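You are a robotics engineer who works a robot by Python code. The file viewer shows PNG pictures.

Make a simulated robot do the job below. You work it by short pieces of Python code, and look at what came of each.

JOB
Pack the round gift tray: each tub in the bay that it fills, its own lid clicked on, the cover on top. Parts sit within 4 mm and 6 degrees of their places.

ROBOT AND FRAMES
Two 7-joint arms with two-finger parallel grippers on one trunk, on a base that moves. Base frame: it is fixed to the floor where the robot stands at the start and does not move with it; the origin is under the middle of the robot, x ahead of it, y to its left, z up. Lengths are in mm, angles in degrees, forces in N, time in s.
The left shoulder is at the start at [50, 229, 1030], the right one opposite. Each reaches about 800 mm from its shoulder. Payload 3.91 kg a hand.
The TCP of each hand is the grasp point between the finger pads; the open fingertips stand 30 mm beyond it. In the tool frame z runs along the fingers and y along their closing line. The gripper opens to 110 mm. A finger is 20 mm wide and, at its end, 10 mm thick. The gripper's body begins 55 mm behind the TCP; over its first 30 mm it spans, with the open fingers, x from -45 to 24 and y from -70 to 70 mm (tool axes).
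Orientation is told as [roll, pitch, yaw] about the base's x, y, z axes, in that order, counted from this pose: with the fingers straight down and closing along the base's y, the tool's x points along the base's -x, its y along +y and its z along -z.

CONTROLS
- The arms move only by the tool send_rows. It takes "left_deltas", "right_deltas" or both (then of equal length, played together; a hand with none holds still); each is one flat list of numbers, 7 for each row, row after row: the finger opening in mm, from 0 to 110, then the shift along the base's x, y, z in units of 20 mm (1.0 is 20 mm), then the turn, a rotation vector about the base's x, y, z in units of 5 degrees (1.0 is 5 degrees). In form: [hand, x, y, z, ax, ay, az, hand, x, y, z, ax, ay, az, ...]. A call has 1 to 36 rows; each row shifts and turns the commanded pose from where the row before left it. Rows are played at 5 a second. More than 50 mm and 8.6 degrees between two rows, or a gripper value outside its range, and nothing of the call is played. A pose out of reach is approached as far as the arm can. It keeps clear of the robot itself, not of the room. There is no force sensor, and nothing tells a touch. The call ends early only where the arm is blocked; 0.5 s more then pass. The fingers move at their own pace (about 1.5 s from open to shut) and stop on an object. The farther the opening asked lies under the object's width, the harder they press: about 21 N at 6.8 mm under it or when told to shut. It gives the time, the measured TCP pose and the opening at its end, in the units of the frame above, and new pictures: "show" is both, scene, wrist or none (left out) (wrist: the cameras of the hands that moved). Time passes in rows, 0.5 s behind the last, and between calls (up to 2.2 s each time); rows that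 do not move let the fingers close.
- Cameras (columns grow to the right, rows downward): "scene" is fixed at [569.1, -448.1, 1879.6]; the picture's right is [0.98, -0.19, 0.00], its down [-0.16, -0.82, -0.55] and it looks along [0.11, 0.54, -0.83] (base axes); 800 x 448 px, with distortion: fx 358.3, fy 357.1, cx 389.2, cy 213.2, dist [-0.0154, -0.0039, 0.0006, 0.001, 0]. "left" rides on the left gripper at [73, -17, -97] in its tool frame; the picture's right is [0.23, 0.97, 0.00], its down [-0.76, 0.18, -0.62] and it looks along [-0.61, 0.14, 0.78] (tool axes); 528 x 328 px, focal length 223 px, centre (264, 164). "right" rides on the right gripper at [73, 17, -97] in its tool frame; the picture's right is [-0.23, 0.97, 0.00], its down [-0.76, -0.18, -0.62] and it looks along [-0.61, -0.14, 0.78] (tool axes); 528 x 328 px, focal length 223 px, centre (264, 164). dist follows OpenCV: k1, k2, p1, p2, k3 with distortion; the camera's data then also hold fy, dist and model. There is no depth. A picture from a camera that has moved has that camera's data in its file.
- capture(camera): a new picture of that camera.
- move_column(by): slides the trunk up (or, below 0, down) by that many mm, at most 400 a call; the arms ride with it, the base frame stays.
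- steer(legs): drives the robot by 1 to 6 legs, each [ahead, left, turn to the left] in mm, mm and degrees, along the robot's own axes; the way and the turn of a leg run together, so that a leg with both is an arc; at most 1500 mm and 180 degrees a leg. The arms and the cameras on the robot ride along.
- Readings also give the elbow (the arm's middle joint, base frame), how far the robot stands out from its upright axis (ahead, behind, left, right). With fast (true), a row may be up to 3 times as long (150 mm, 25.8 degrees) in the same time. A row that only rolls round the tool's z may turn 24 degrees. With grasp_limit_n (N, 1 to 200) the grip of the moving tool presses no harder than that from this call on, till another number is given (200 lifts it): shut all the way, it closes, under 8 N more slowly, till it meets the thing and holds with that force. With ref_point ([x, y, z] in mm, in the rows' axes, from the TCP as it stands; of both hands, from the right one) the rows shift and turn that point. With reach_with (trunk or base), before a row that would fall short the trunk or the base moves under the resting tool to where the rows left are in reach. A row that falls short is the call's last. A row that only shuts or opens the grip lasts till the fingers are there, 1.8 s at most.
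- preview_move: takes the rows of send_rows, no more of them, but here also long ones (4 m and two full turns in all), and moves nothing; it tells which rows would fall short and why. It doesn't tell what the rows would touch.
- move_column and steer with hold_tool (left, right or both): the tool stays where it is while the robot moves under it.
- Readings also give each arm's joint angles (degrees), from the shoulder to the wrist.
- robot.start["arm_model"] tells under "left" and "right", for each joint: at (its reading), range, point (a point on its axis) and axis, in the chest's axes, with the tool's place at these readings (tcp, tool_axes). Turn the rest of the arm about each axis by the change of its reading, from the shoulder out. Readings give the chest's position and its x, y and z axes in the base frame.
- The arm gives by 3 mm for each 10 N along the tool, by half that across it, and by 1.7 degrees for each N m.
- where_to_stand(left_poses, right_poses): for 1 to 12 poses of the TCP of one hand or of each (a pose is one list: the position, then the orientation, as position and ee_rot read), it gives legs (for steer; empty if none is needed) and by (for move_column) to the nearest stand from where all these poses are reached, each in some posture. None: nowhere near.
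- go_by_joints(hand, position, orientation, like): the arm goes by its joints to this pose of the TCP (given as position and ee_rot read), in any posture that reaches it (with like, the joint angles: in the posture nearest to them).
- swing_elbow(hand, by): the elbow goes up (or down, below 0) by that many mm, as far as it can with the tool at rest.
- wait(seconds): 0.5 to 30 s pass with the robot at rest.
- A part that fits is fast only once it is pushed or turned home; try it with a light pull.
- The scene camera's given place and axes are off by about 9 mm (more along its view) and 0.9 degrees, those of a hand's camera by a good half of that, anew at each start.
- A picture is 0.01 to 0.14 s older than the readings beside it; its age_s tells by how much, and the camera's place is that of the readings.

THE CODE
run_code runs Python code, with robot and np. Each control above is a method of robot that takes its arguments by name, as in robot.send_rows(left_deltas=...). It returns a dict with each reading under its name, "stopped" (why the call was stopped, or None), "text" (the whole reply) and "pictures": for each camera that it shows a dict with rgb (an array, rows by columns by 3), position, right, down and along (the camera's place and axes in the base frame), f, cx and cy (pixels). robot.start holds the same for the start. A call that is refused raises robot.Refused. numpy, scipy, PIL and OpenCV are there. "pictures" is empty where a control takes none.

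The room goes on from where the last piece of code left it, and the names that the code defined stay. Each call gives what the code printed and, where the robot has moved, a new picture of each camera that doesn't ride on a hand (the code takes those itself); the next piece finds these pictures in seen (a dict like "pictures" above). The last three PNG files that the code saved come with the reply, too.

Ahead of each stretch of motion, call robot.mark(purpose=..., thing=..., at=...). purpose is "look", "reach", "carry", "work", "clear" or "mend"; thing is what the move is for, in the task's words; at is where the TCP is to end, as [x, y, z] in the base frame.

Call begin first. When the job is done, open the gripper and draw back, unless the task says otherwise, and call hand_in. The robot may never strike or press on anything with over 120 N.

Request:
begin()

```text
The code runs in /workdir/runs/start0.
clock: 0.0
left_position: [308.1, 281.2, 1182.4]
left_ee_rot: [0.0, 0.1, 0.0]
left_width: 110.0
left_joint angles: [-3.7, 134.9, 42.8, 97.7, -36.7, 109.5, -142.8]
left_elbow: [80.4, 438.9, 1254.8]
right_position: [439.9, -39.0, 1130.8]
right_ee_rot: [-0.1, 0.0, -0.1]
right_width: 109.9
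right_joint angles: [119.6, 12.3, -78.4, 70.1, -66.6, 115.2, -113.9]
right_elbow: [315.9, -273.4, 1188.0]
trunk travel left (down, up): [-250.0, 253.0]
robot x, y, heading: [1.3, -2.0, -0.0]
stands out: [486.0, 295.0, 514.0, 344.0]
chest position: [0.3, 0.4, 1029.4]
chest axes: [[1.0, 0.0, 0.0], [0.0, 1.0, 0.0], [0.0, 0.0, 1.0]]
at 0 s; pictures: scene
```

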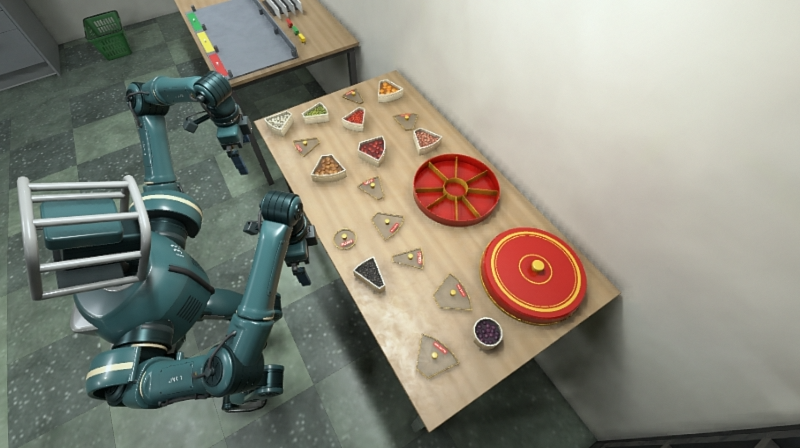

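```python
from PIL import Image
import cv2, json
print(robot.start.keys())
print(robot.start['text'] if 'text' in robot.start else '')
print(json.dumps(robot.start['arm_model'],default=lambda o:o.tolist()))
S=robot.start['pictures']['scene']
print({k:v for k,v in S.items() if k!='rgb'})
im=Image.fromarray(S['rgb']).crop((240,50,640,448)).resize((1600,1592),Image.LANCZOS); im.save('s.png')
for c in ['left','right']:
    r=robot.capture(camera=c); p=r['pictures'][c]
    print({k:v for k,v in p.items() if k!='rgb'})
    Image.fromarray(p['rgb']).resize((1056,656),Image.LANCZOS).save(c+'.png')
```

```text
dict_keys(['stopped', 'text', 'clock', 'left_position', 'left_ee_rot', 'left_width', 'left_joint angles', 'left_elbow', 'right_position', 'right_ee_rot', 'right_width', 'right_joint angles', 'right_elbow', 'trunk travel left (down, up)', 'robot x, y, heading', 'stands out', 'chest position', 'chest axes', 'pictures', 'arm_model'])
clock: 0.0
left_position: [308.1, 281.2, 1182.4]
left_ee_rot: [0.0, 0.1, 0.0]
left_width: 110.0
left_joint angles: [-3.7, 134.9, 42.8, 97.7, -36.7, 109.5, -142.8]
left_elbow: [80.4, 438.9, 1254.8]
right_position: [439.9, -39.0, 1130.8]
right_ee_rot: [-0.1, 0.0, -0.1]
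right_width: 109.9
right_joint angles: [119.6, 12.3, -78.4, 70.1, -66.6, 115.2, -113.9]
right_elbow: [315.9, -273.4, 1188.0]
trunk travel left (down, up): [-250.0, 253.0]
robot x, y, heading: [1.3, -2.0, -0.0]
stands out: [486.0, 295.0, 514.0, 344.0]
chest position: [0.3, 0.4, 1029.4]
chest axes: [[1.0, 0.0, 0.0], [0.0, 1.0, 0.0], [0.0, 0.0, 1.0]]
{"left": {"at": [-3.74, 134.86, 42.79, 97.75, -36.7, 109.49, -142.76], "range": [[-66.0, 170.0], [-23.0, 147.0], [-147.0, 147.0], [2.0, 144.0], [-164.0, 164.0], [-115.0, 115.0], [-172.0, 172.0]], "point": [[50.0, 164.6, 0.0], [50.0, 229.0, 0.0], [54.3, 294.9, 65.5], [79.5, 439.1, 226.9], [154.6, 397.1, 274.0], [307.7, 280.8, 342.1], [307.7, 280.8, 287.1]], "axis": [[0.0, -1.0, 0.0], [0.9979, 0.0, -0.0652], [-0.046, -0.7088, -0.7039], [0.644, 0.5177, -0.5633], [-0.7505, 0.5704, -0.3338], [0.6051, 0.7962, 0.0], [-0.0002, 0.0001, 1.0]], "slides": [false, false, false, false, false, false, false], "tcp": [307.7, 280.8, 152.1], "tool_axes": [[-1.0, 0.0, -0.0002], [0.0, 1.0, -0.0001], [0.0002, -0.0001, -1.0]]}, "right": {"at": [119.59, 12.31, -78.45, 70.07, -66.63, 115.16, -113.95], "range": [[-66.0, 170.0], [-23.0, 147.0], [-147.0, 147.0], [2.0, 144.0], [-164.0, 164.0], [-115.0, 115.0], [-172.0, 172.0]], "point": [[50.0, -164.6, 0.0], [50.0, -229.0, 0.0], [129.0, -248.8, 44.9], [315.0, -276.0, 155.1], [365.7, -207.1, 203.1], [440.7, -38.4, 289.9], [440.7, -38.4, 234.9]], "axis": [[0.0, -1.0, 0.0], [0.4938, 0.0, -0.8696], [0.8496, -0.2133, 0.4825], [-0.521, -0.1957, 0.8308], [0.3675, 0.8272, 0.4252], [-0.9139, 0.406, 0.0], [0.0, 0.0, -1.0]], "slides": [false, false, false, false, false, false, false], "tcp": [440.7, -38.4, 99.9], "tool_axes": [[-1.0, 0.0001, 0.0], [0.0001, 1.0, 0.0], [0.0, 0.0, -1.0]]}}
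{'position': array([ 569.1, -448.1, 1879.6]), 'right': array([ 0.981 , -0.1941,  0.    ]), 'down': array([-0.1615, -0.8164, -0.5544]), 'along': array([ 0.1076,  0.5438, -0.8323]), 'f': 358.3, 'cx': 389.2, 'cy': 213.2, 'fy': 357.1, 'dist': array([-0.0154, -0.0039,  0.0006,  0.001 ,  0.    ]), 'model': 'radial', 'age_s': 0.122}
{'position': array([ 233.8,  263.4, 1279.2]), 'right': array([-0.2267,  0.9739, -0.0023]), 'down': array([0.7618, 0.1788, 0.6227]), 'along': array([ 0.6069,  0.1395, -0.7825]), 'f': 222.9, 'cx': 264.0, 'cy': 164.0, 'age_s': 0.115}
{'position': array([ 368.6,  -20.8, 1228.4]), 'right': array([ 2.278e-01,  9.737e-01, -6.000e-04]), 'down': array([ 0.7605, -0.1776,  0.6246]), 'along': array([ 0.6081, -0.1427, -0.781 ]), 'f': 222.9, 'cx': 264.0, 'cy': 164.0, 'age_s': 0.109}
at 0 s; pictures: s.png, left.png, right.png
```

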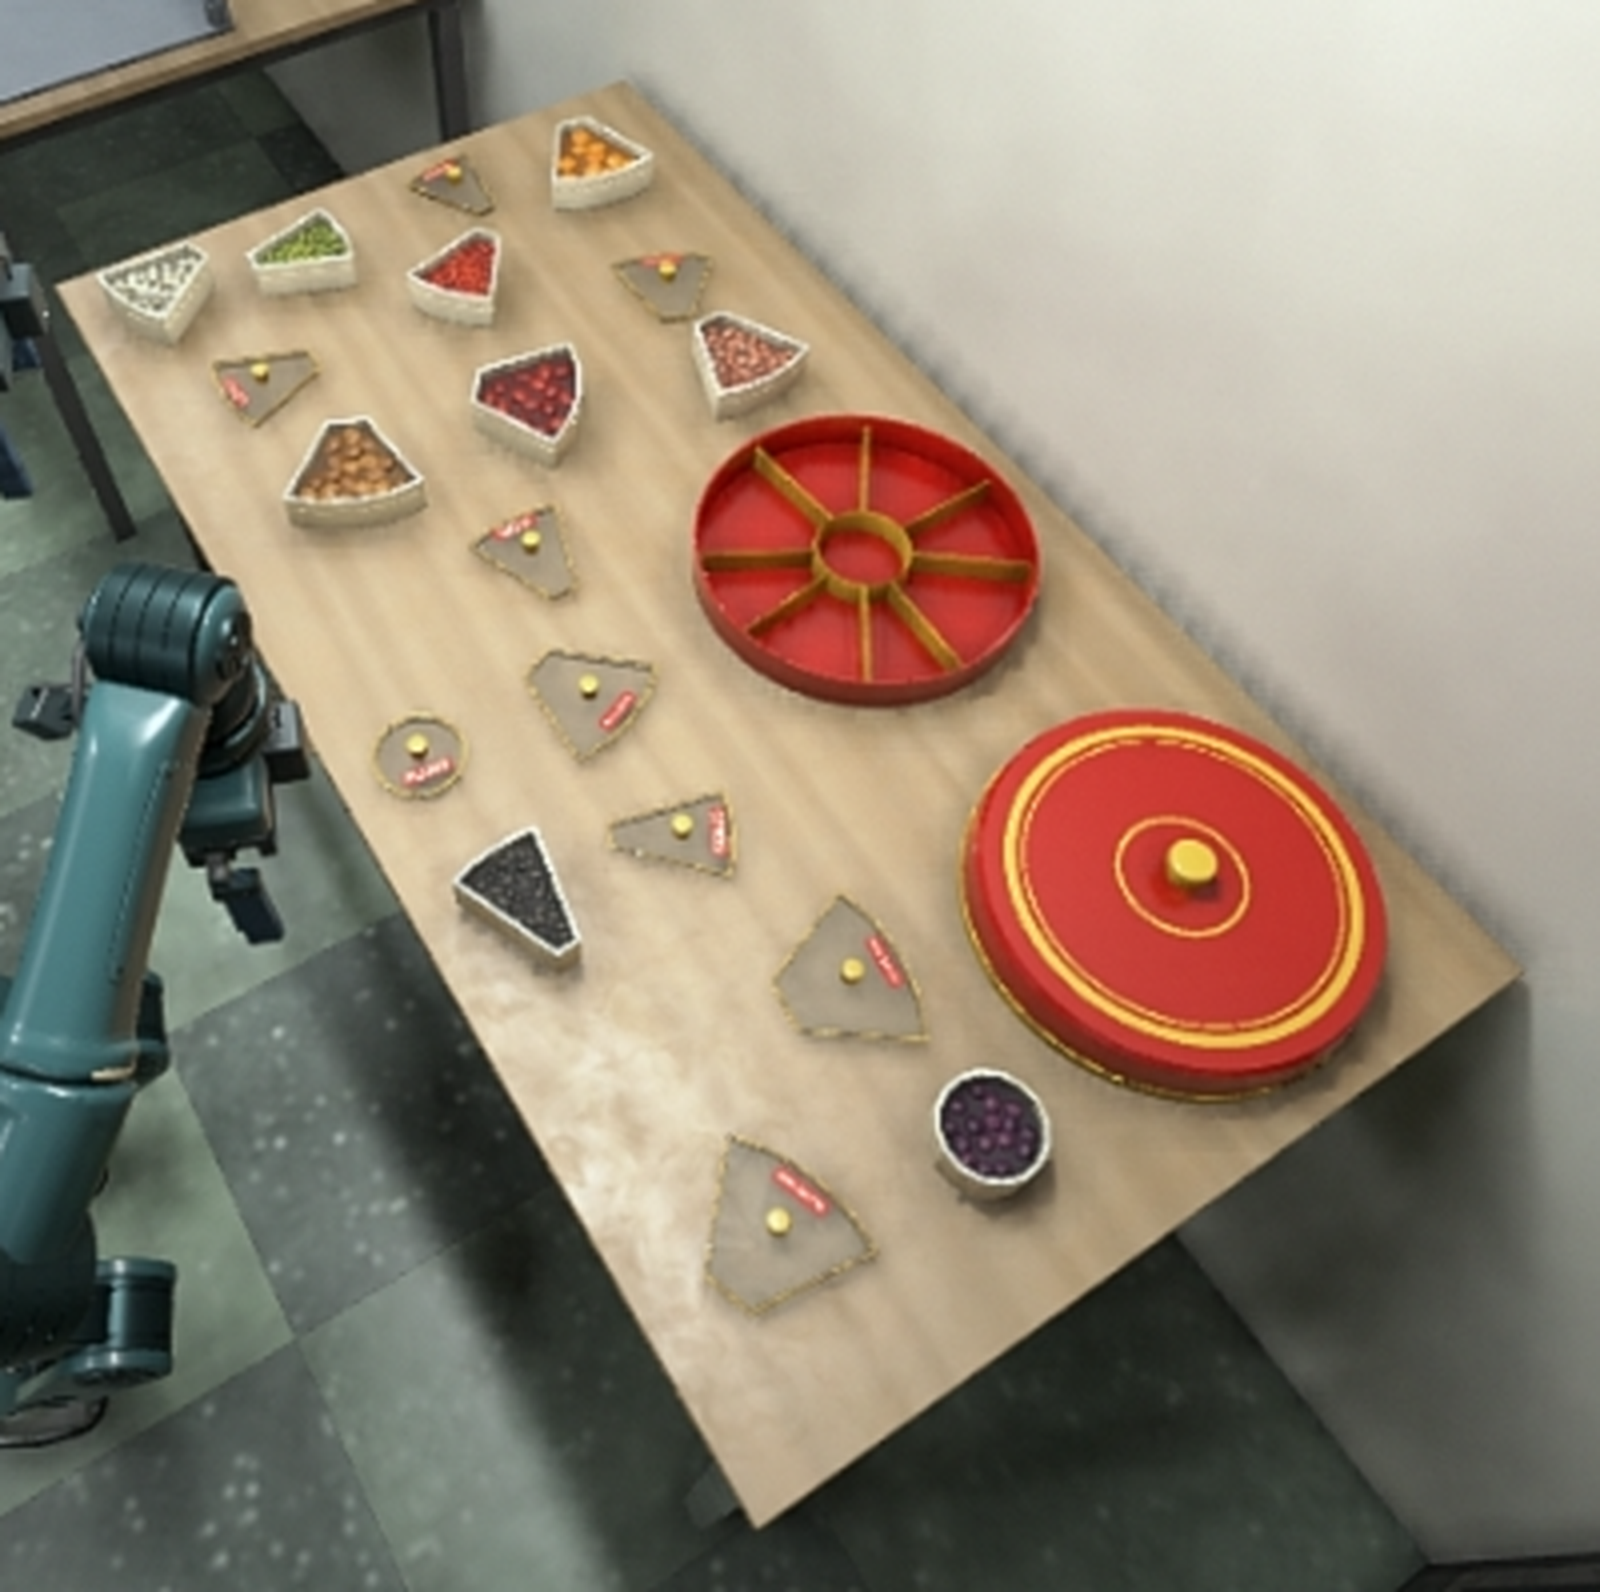

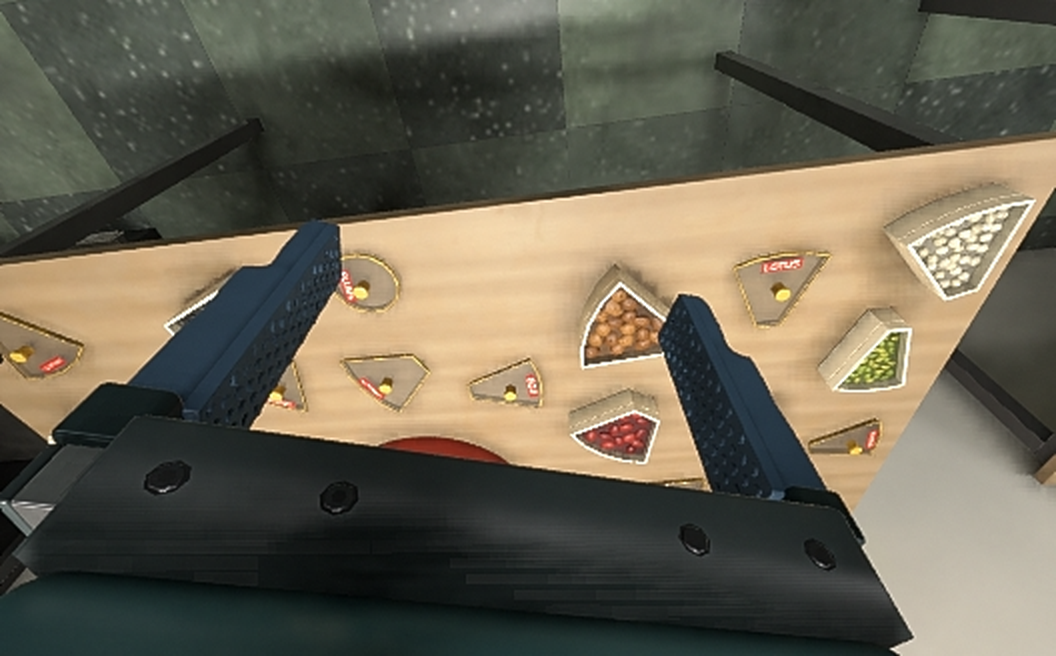

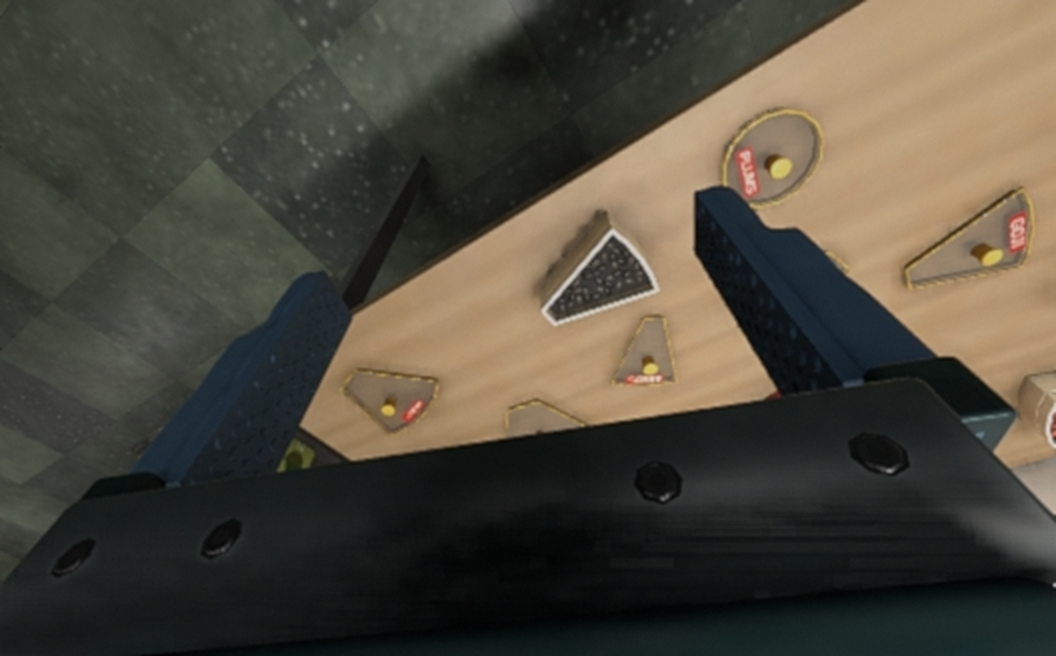

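```python
from scipy.spatial.transform import Rotation as Rot
from scipy.optimize import least_squares
def cap(c): return robot.capture(camera=c)['pictures'][c]
L0=cap('left');R0=cap('right');S0=cap('scene')
def Rc(p): return np.array([p['right'],p['down'],p['along']],float)
def K(p): return np.array([[p['f'],0,p['cx']],[0,p.get('fy',p['f']),p['cy']],[0,0,1]],float)
def proj(p,X):
    X=np.atleast_2d(np.array(X,float)); Y=(X-p['position'])@Rc(p).T
    x=Y[:,0]/Y[:,2]; y=Y[:,1]/Y[:,2]
    if 'dist' in p:
        k1,k2,p1,p2,k3=p['dist']; r2=x*x+y*y; d=1+k1*r2+k2*r2*r2+k3*r2**3
        x,y=x*d+2*p1*x*y+p2*(r2+2*x*x), y*d+p1*(r2+2*y*y)+2*p2*x*y
    return np.c_[p['f']*x+p['cx'],p.get('fy',p['f'])*y+p['cy']]
def ray(p,uv):
    uv=np.atleast_2d(np.array(uv,float))
    n=cv2.undistortPoints(uv.reshape(-1,1,2),K(p),np.array(p.get('dist',np.zeros(5)),float)).reshape(-1,2)
    d=np.c_[n,np.ones(len(n))]@Rc(p); return d/np.linalg.norm(d,axis=1)[:,None]
def onz(p,uv,z):
    d=ray(p,uv); t=(z-p['position'][2])/d[:,2]; return p['position']+d*t[:,None]
def tri(obs):
    A=np.zeros((3,3));b=np.zeros(3)
    for p,uv in obs:
        d=ray(p,uv)[0]; M=np.eye(3)-np.outer(d,d); A+=M;b+=M@p['position']
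    X=np.linalg.solve(A,b)
    return X,[np.round(proj(p,X)[0]-uv,1) for p,uv in obs]
def s4(u,v): return np.array([240+u/4-.5,50+v/4-.5])
def h2(u,v): return np.array([u/2-.5,v/2-.5])
print('plums',tri([(S0,s4(417,745)),(L0,h2(361,293)),(R0,h2(780,167))]))
print('plums LR',tri([(L0,h2(361,293)),(R0,h2(780,167))]))
print('goji',tri([(S0,s4(531,540)),(L0,h2(510,395)),(R0,h2(991,256))]))
print('goji LR',tri([(L0,h2(510,395)),(R0,h2(991,256))]))
print('seeds',tri([(S0,s4(682,824)),(L0,h2(275,397)),(R0,h2(650,367))]))
print('waln',tri([(S0,s4(778,1221)),(L0,h2(17,356)),(R0,h2(388,410))]))
print('waln LR',tri([(L0,h2(17,356)),(R0,h2(388,410))]))
print('lotus',tri([(S0,s4(261,371)),(L0,h2(782,294))]))
print('x',tri([(S0,s4(589,684)),(L0,h2(385,388))]))
print('y',tri([(S0,s4(454,173)),(L0,h2(856,450))]))
```

```text
plums (array([535.44978549, 146.89459181, 876.25205921]), [array([-0.6,  0.9]), array([ 0.4, -1.4]), array([1.9, 3.3])])
plums LR (array([533.6209385 , 145.60758272, 876.79466587]), [array([-0.3, -2.1]), array([1.3, 2.5])])
goji (array([661.18182815, 338.79720071, 874.17954329]), [array([-0.6,  0.7]), array([ 0.9, -0. ]), array([-0.5,  1.9])])
goji LR (array([655.44949215, 335.24246307, 878.25791611]), [array([ 0. , -0.5]), array([0.4, 0.7])])
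seeds (array([730.52100806,  35.27436609, 875.94107324]), [array([-0.1,  1.2]), array([-0.2, -1.1]), array([2.3, 1.6])])
waln (array([ 725.6999408 , -265.73477653,  878.60712494]), [array([-0.2,  1.4]), array([-3.2, -0.8]), array([3.9, 0.5])])
waln LR (array([ 756.96551296, -295.5931963 ,  849.34292057]), [array([-0.2, -1.5]), array([0.7, 1.4])])
lotus (array([440.13958786, 598.57226701, 871.69001949]), [array([-0.1,  0.7]), array([0.9, 0.9])])
x (array([683.8467791, 177.5469343, 877.9687155]), [array([-0.2,  0.5]), array([0.4, 0.6])])
y (array([667.59594864, 868.64514499, 867.50106165]), [array([0. , 0.2]), array([0.2, 0.2])])
at 0 s; pictures: none, as the robot has not moved
```

```python
from PIL import ImageDraw
def topview(p,z,x0,x1,y0,y1,s=1.0,grid=100,interp=cv2.INTER_CUBIC):
    # image: up = +x, left = +y
    W=int((y1-y0)*s);H=int((x1-x0)*s)
    yy=y1-(np.arange(W)+.5)/s; xx=x1-(np.arange(H)+.5)/s
    X,Y=np.meshgrid(xx,yy,indexing='ij')
    P=np.c_[X.ravel(),Y.ravel(),np.full(X.size,z)]
    uv=proj(p,P).astype(np.float32)
    uv[((P-p['position'])@np.array(p['along']))<1]=-10
    out=cv2.remap(p['rgb'],uv[:,0].reshape(H,W),uv[:,1].reshape(H,W),interp)
    im=Image.fromarray(out); d=ImageDraw.Draw(im)
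    if grid:
        for x in np.arange(np.ceil(x0/grid)*grid,x1,grid):
            d.line([(0,(x1-x)*s),(8,(x1-x)*s)],fill=(0,255,255)); d.text((10,(x1-x)*s-5),str(int(x)),fill=(0,255,255))
            for y in np.arange(np.ceil(y0/grid)*grid,y1,grid):
                u,v=(y1-y)*s,(x1-x)*s
                d.line([(u-3,v),(u+3,v)],fill=(0,255,255));d.line([(u,v-3),(u,v+3)],fill=(0,255,255))
        for y in np.arange(np.ceil(y0/grid)*grid,y1,grid):
            d.text(((y1-y)*s-8,2),str(int(y)),fill=(0,255,255))
    return im
# average several scene frames for lower noise
acc=[cap('scene')['rgb'].astype(float) for i in range(6)]
print(np.abs(acc[0]-acc[1]).mean())
S0['rgb']=np.mean(acc,0).round().astype(np.uint8)
topview(S0,853,250,1450,-500,1100,1.2).save('a.png')
topview(S0,892,250,1450,-500,1100,1.2).save('b.png')
```

```text
0.7983798363095238
at 0 s; pictures: a.png, b.png
```

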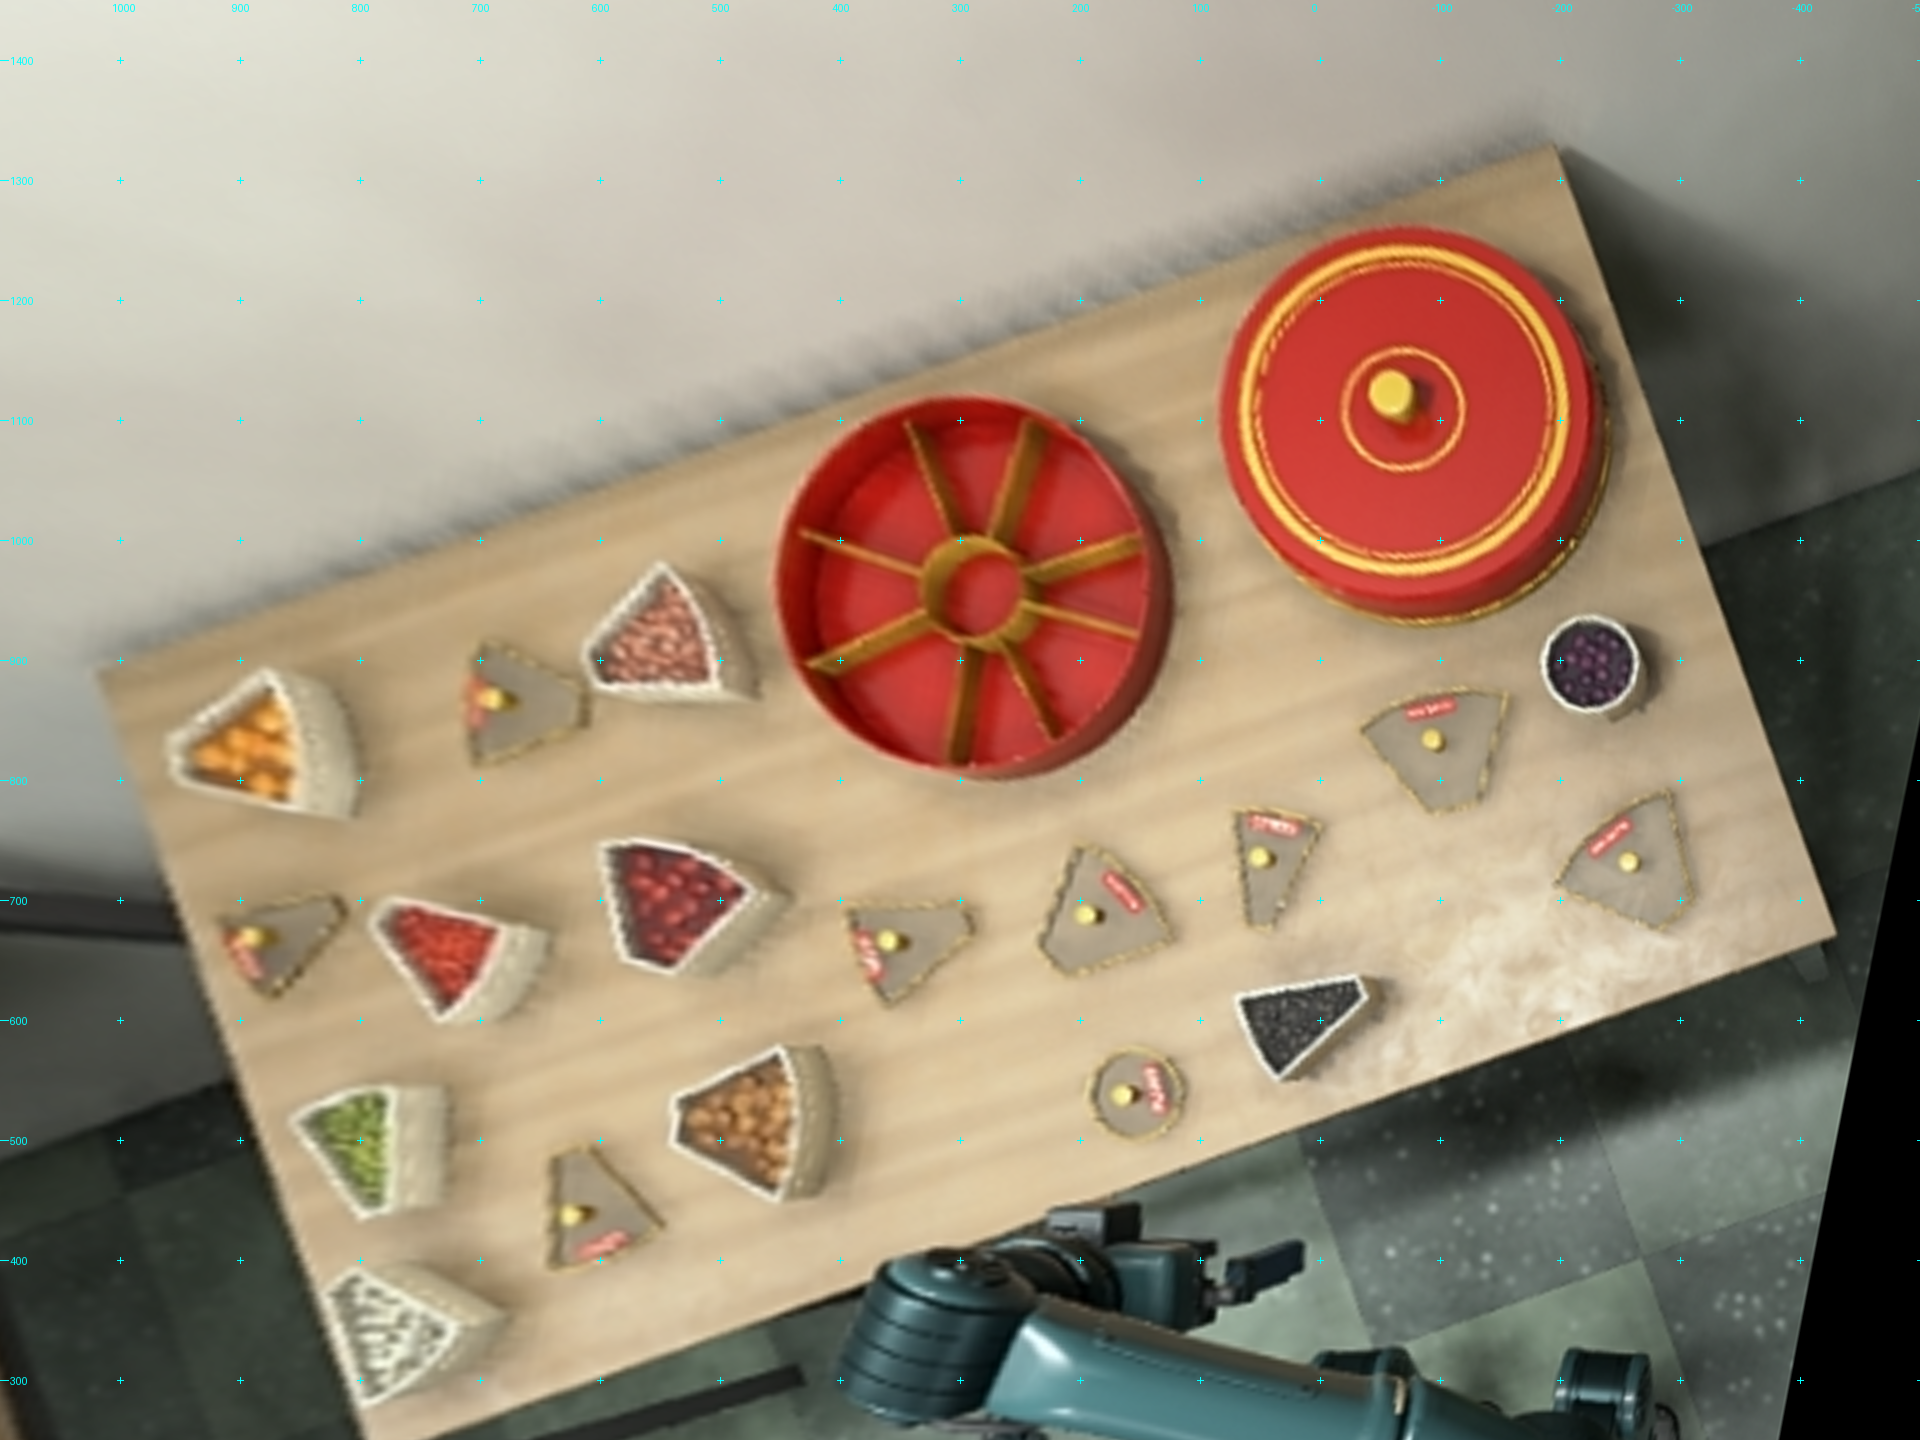

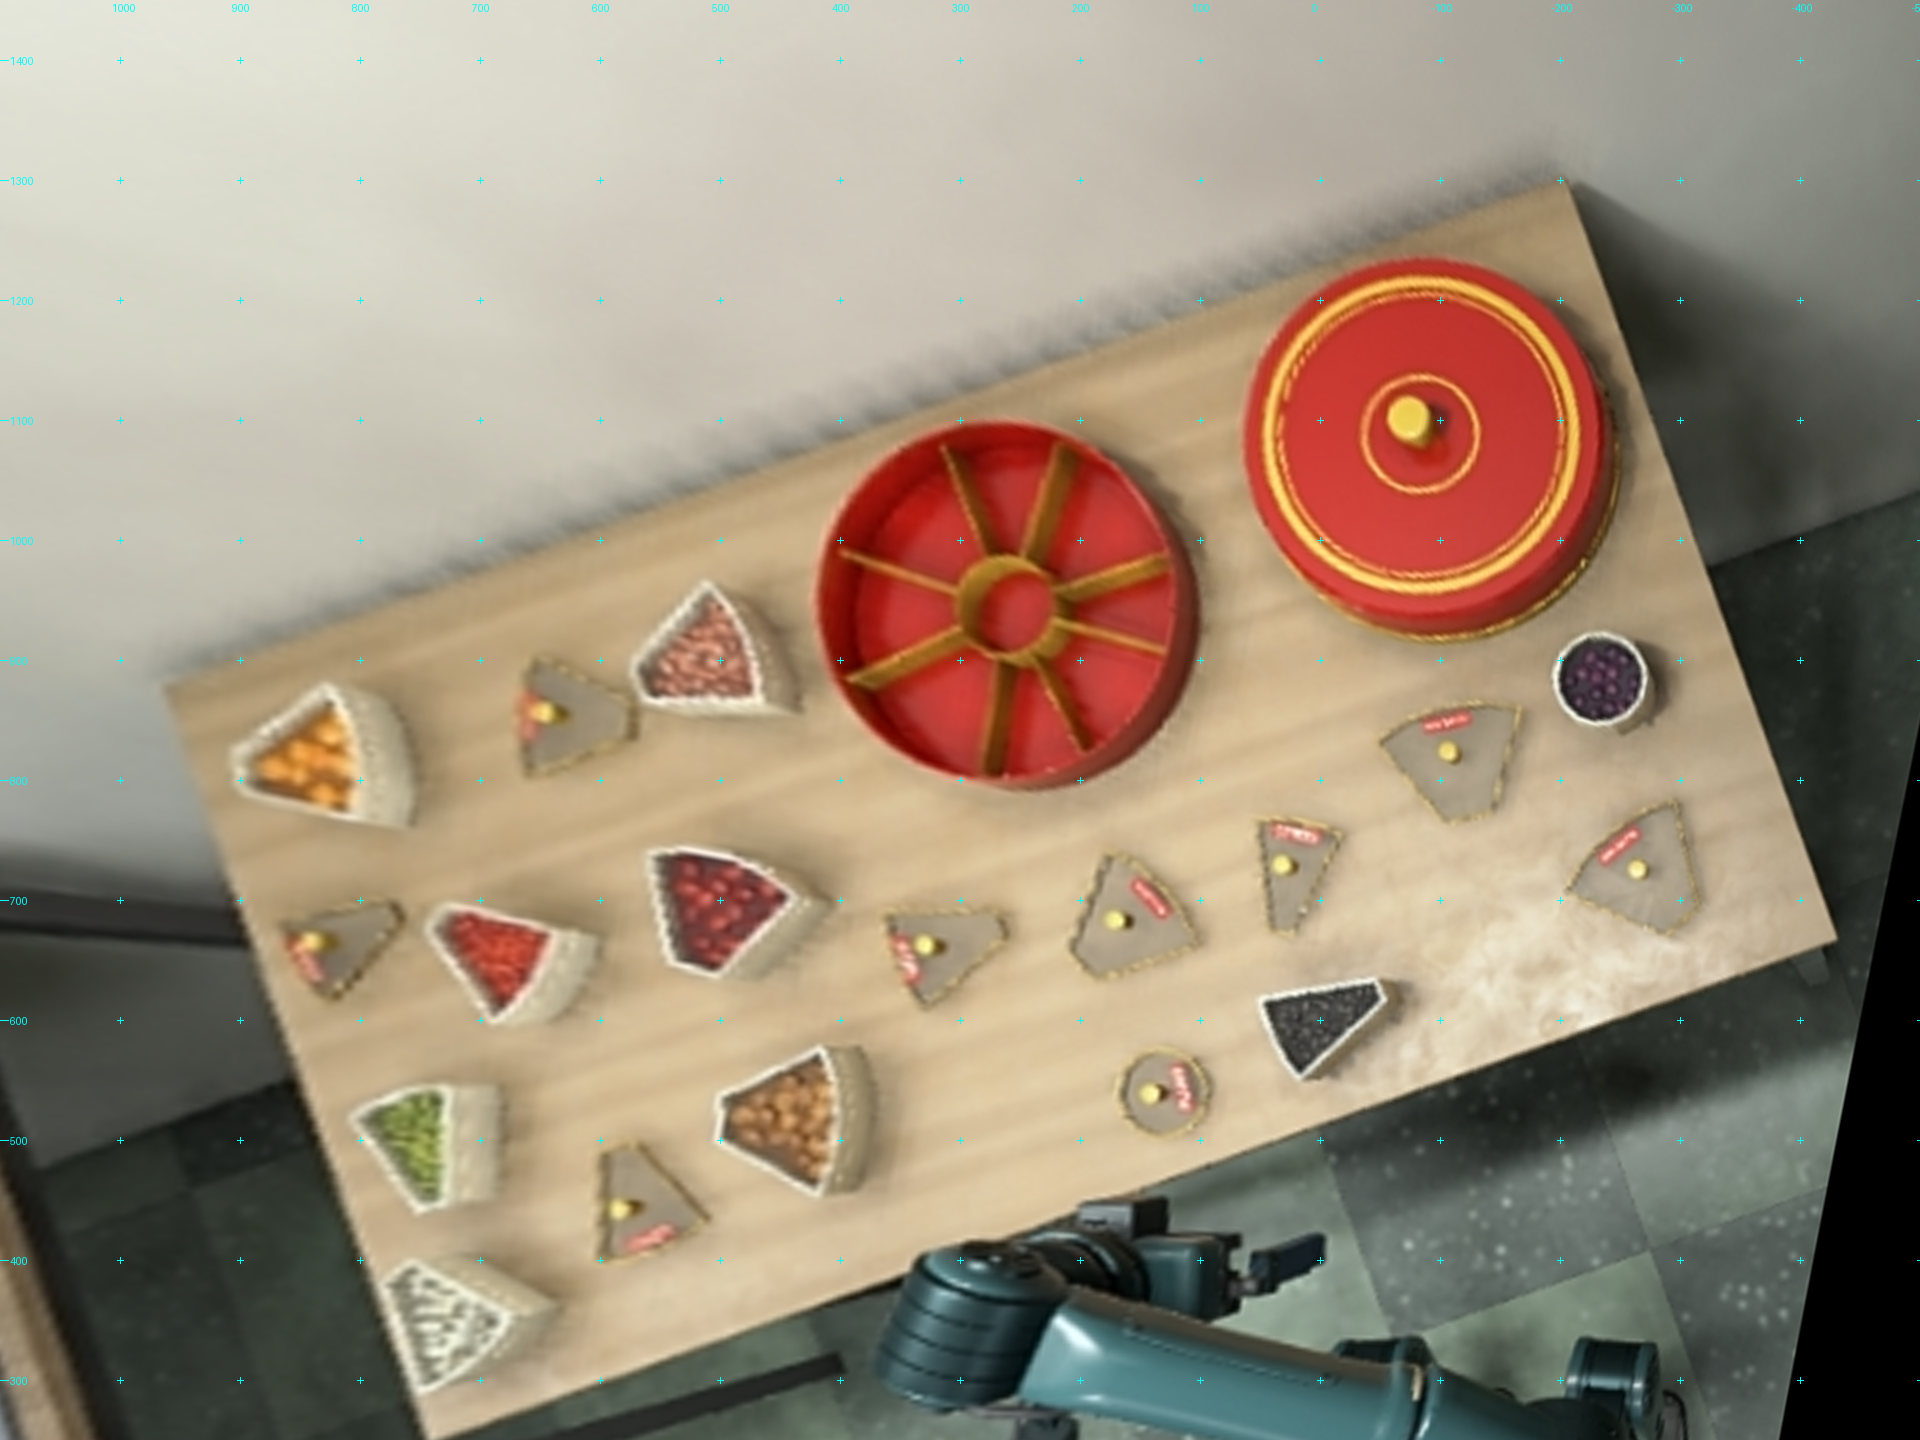

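```python
Image.fromarray(S0['rgb']).crop((0,50,400,448)).resize((1400,1393),Image.LANCZOS).save('a.png')
Image.fromarray(S0['rgb']).crop((400,130,520,240)).resize((1200,1100),Image.LANCZOS).save('b.png')
def ws(**k):
    try:
        r=robot.where_to_stand(**k); print(r['text'])
    except Exception as e: print('ERR',e)
c=np.array([945,260])
for hand in ['left','right']:
    poses=[[c[0]+95*np.cos(a),c[1]+95*np.sin(a),920,0,0,20] for a in np.radians(np.arange(0,360,45))]
    ws(**{hand+'_poses':poses})
ws(left_poses=poses,right_poses=poses)
ws(right_poses=[[1090,-85,920,0,0,20],[945,260,960,0,0,20]])
```

```text
legs: [[300.0, 0.0, 0.0], [0.0, 0.0, -60.0]]
by: 100.0
legs: None
by: None
legs: None
by: None
legs: [[375.0, -225.0, 0.0], [0.0, 0.0, 90.0]]
by: 100.0
at 0 s; pictures: scene, a.png, b.png
```

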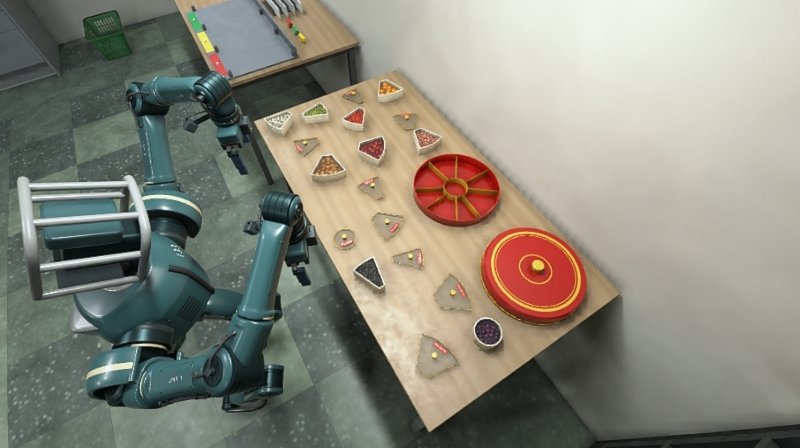

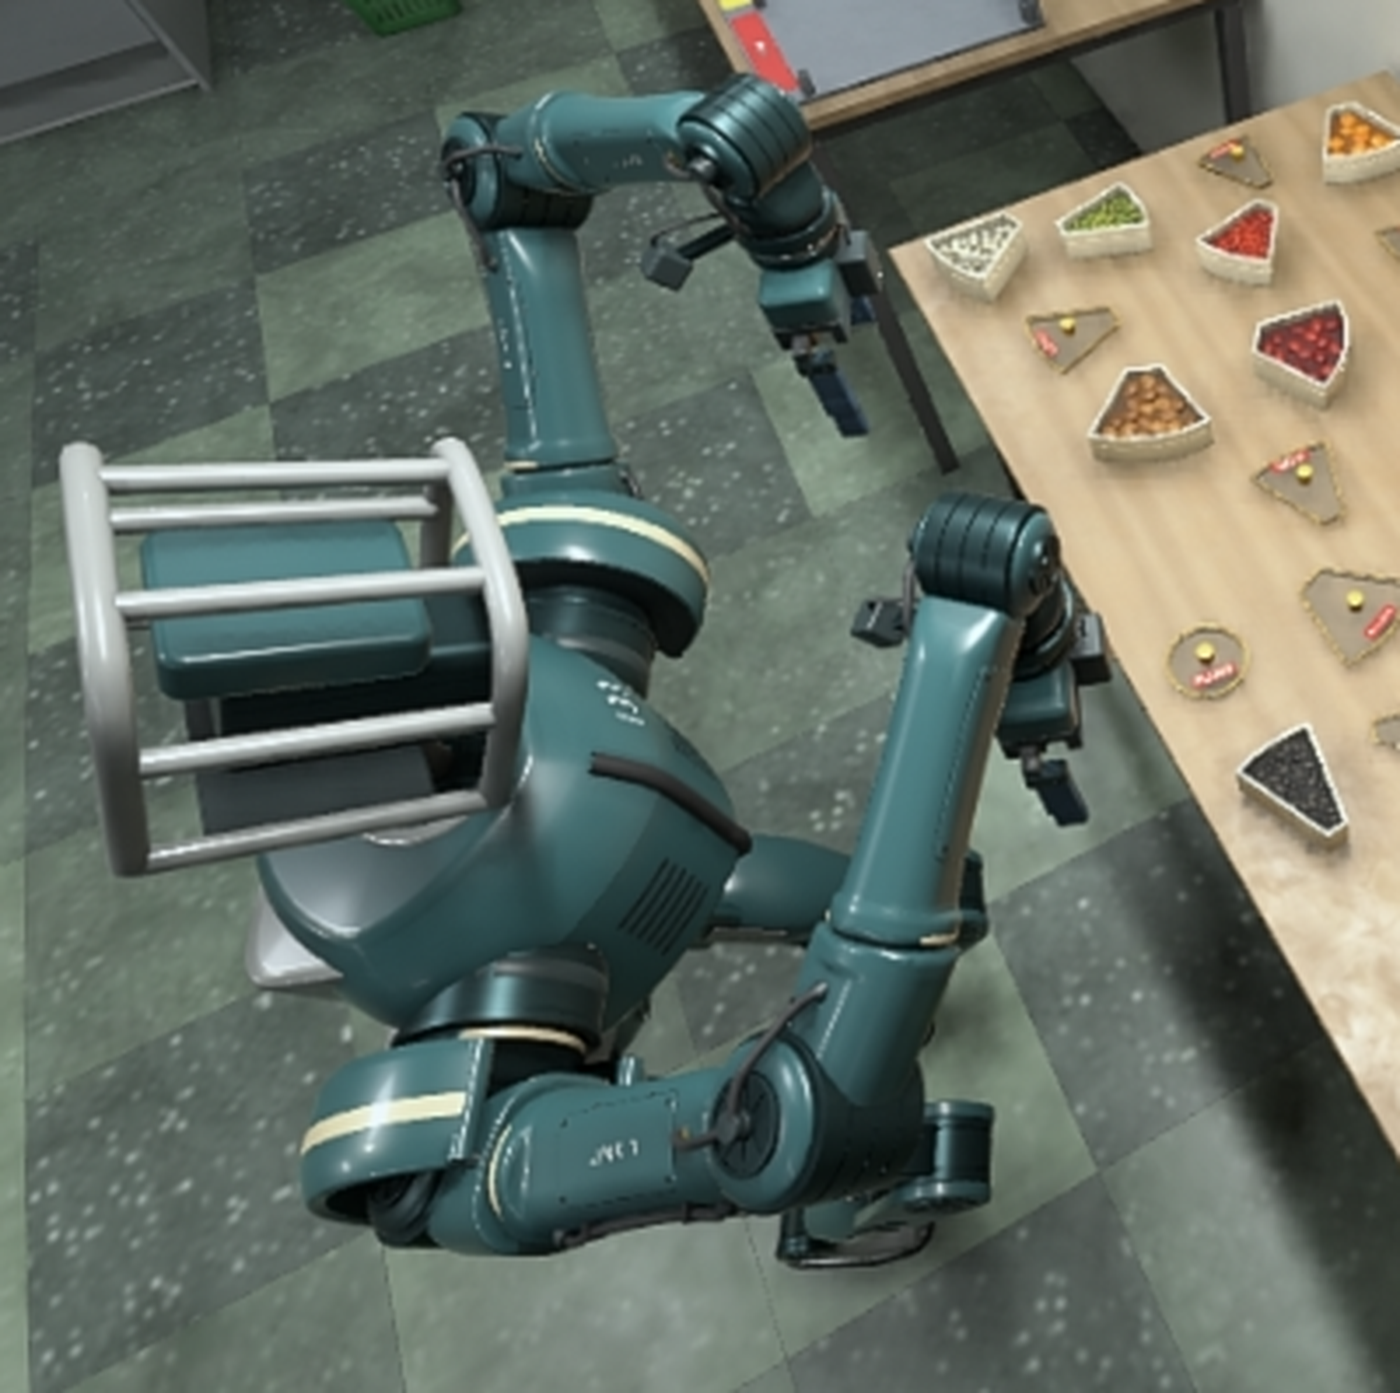

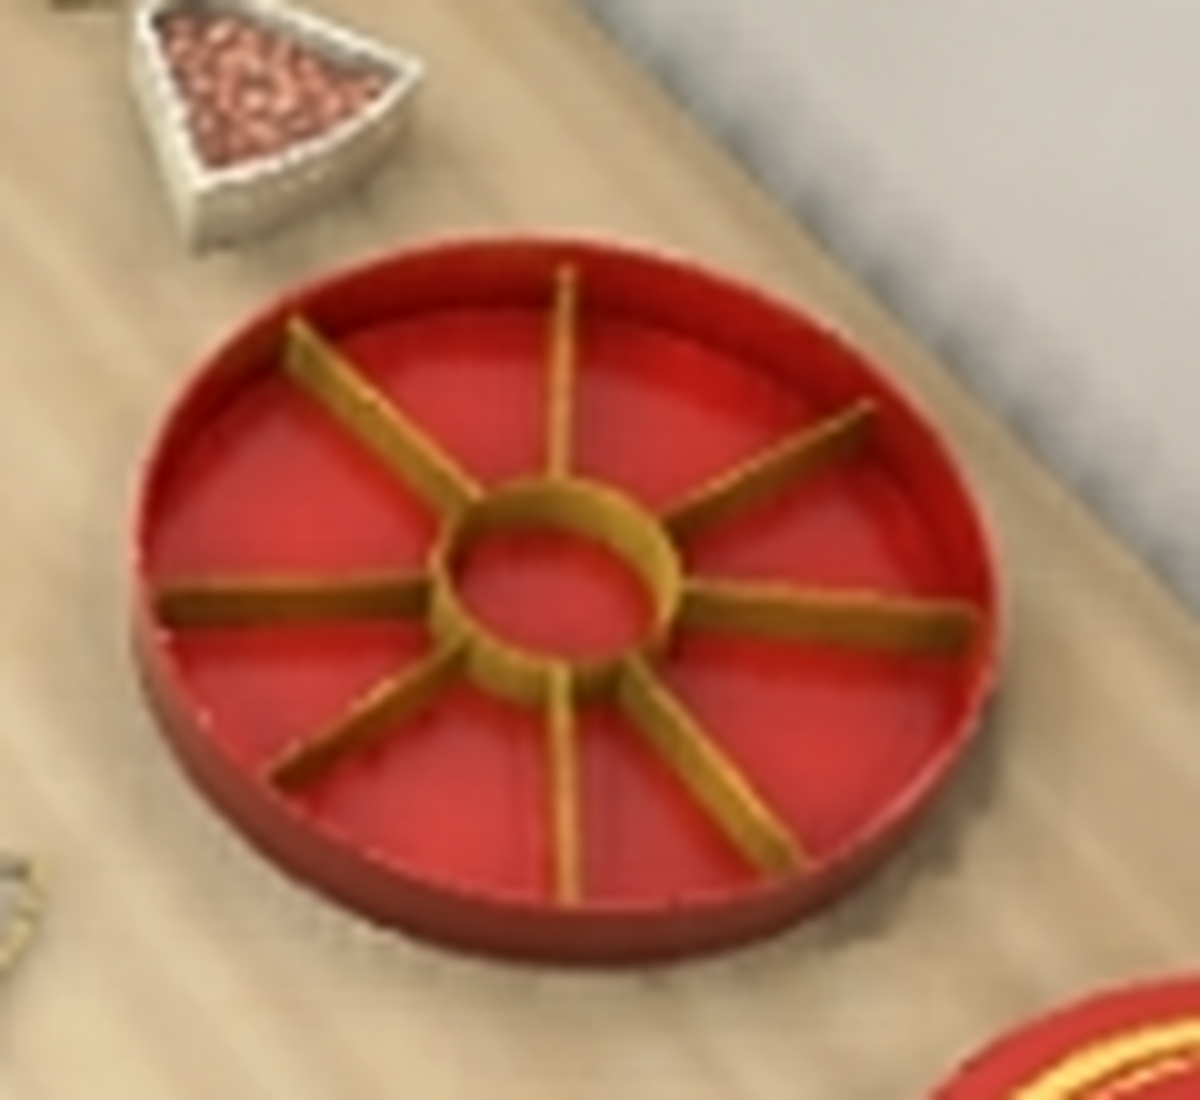

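```python
import time
AM=robot.start['arm_model']
def fk(q,hand='left',full=False):
    m=AM[hand]; R=np.eye(3); t=np.zeros(3); pts=[];axs=[]
    for i in range(7):
        a=np.array(m['axis'][i]);a=a/np.linalg.norm(a);p=np.array(m['point'][i])
        pts.append(R@p+t);axs.append(R@a)
        th=np.radians(q[i]-m['at'][i]); Kx=np.array([[0,-a[2],a[1]],[a[2],0,-a[0]],[-a[1],a[0],0]])
        Ri=np.eye(3)+np.sin(th)*Kx+(1-np.cos(th))*Kx@Kx
        t=R@(p-Ri@p)+t; R=R@Ri
    P=R@np.array(m['tcp'])+t; T=R@np.array(m['tool_axes']).T
    return (P,T,np.array(pts),np.array(axs)) if full else (P,T)
P,T,pts,axs=fk(np.zeros(7),full=True); print(P.round(1),T.round(2),pts.round(1),axs.round(2),sep='\n')
cs=np.array([s4(757,1528),s4(1524,972),s4(622,82),s4(57,287)])
TC=onz(S0,cs,850); print(TC.round())
for i in range(4):
    d=TC[(i+1)%4]-TC[i]; print(np.linalg.norm(d).round(),np.degrees(np.arctan2(d[1],d[0])).round(2))
print(tri([(S0,s4(57,287)),(L0,h2(1062,133))]))
for tgt in [[945,260],[1035,293],[1090,-85],[820,840],[700,200],[800,240],[860,260],[1080,310],[1120,320]]:
    print(tgt); ws(left_poses=[[tgt[0],tgt[1],920,0,0,20]])
```

```text
[  50.  229. -800.]
[[-1. -0. -0.]
 [-0.  1.  0.]
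 [ 0.  0. -1.]]
[[  50.   164.6    0. ]
 [  50.   229.     0. ]
 [  50.   229.   -93. ]
 [  70.   229.1 -310. ]
 [  50.   229.  -406. ]
 [  50.   229.  -610. ]
 [  50.   229.  -665. ]]
[[ 0. -1.  0.]
 [ 1.  0.  0.]
 [-0. -0.  1.]
 [ 0. -1. -0.]
 [-0. -0.  1.]
 [ 0. -1. -0.]
 [ 0. -0.  1.]]
[[ 672. -430.  850.]
 [1332. -194.  850.]
 [ 887. 1021.  850.]
 [ 235.  791.  850.]]
701.0 19.63
1294.0 110.1
691.0 -160.57
1296.0 -70.33
(array([235.11746864, 781.28673209, 844.83050318]), [array([0.3, 2.5]), array([6.1, 2.5])])
[945, 260]
legs: [[300.0, 0.0, 0.0], [0.0, 0.0, -60.0]]
by: 0.0
[1035, 293]
legs: [[300.0, 0.0, 0.0], [0.0, 0.0, -60.0]]
by: 100.0
[1090, -85]
legs: [[375.0, -225.0, 0.0], [0.0, 0.0, -60.0]]
by: 100.0
[820, 840]
legs: [[450.0, 1125.0, 0.0], [0.0, 0.0, -60.0]]
by: -200.0
[700, 200]
legs: [[225.0, 0.0, 0.0]]
by: 0.0
[800, 240]
legs: [[300.0, 0.0, 0.0]]
by: 0.0
[860, 260]
legs: [[375.0, -150.0, 0.0]]
by: 0.0
[1080, 310]
legs: None
by: None
[1120, 320]
legs: None
by: None
at 0 s; pictures: scene
```

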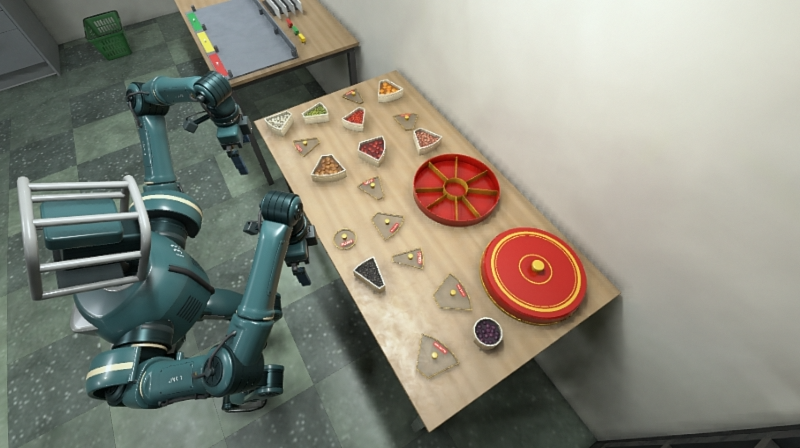

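```python
def capavg(c,n=4):
    ps=[cap(c) for i in range(n)]; p=dict(ps[-1]); p['rgb']=np.mean([q['rgb'].astype(float) for q in ps],0).round().astype(np.uint8); return p
L0=capavg('left');R0=capavg('right')
def crop(p,box,s,name=None):
    im=Image.fromarray(p['rgb']).crop(box); im=im.resize((int(im.width*s),int(im.height*s)),Image.BICUBIC)
    if name: im.save(name)
    return im
crop(L0,(270,80,528,250),7,'a.png')
crop(R0,(250,45,528,210),6.5,'b.png')
topview(L0,890,250,800,100,900,2).save('c.png')
```

```text
at 0 s; pictures: a.png, b.png, c.png
```

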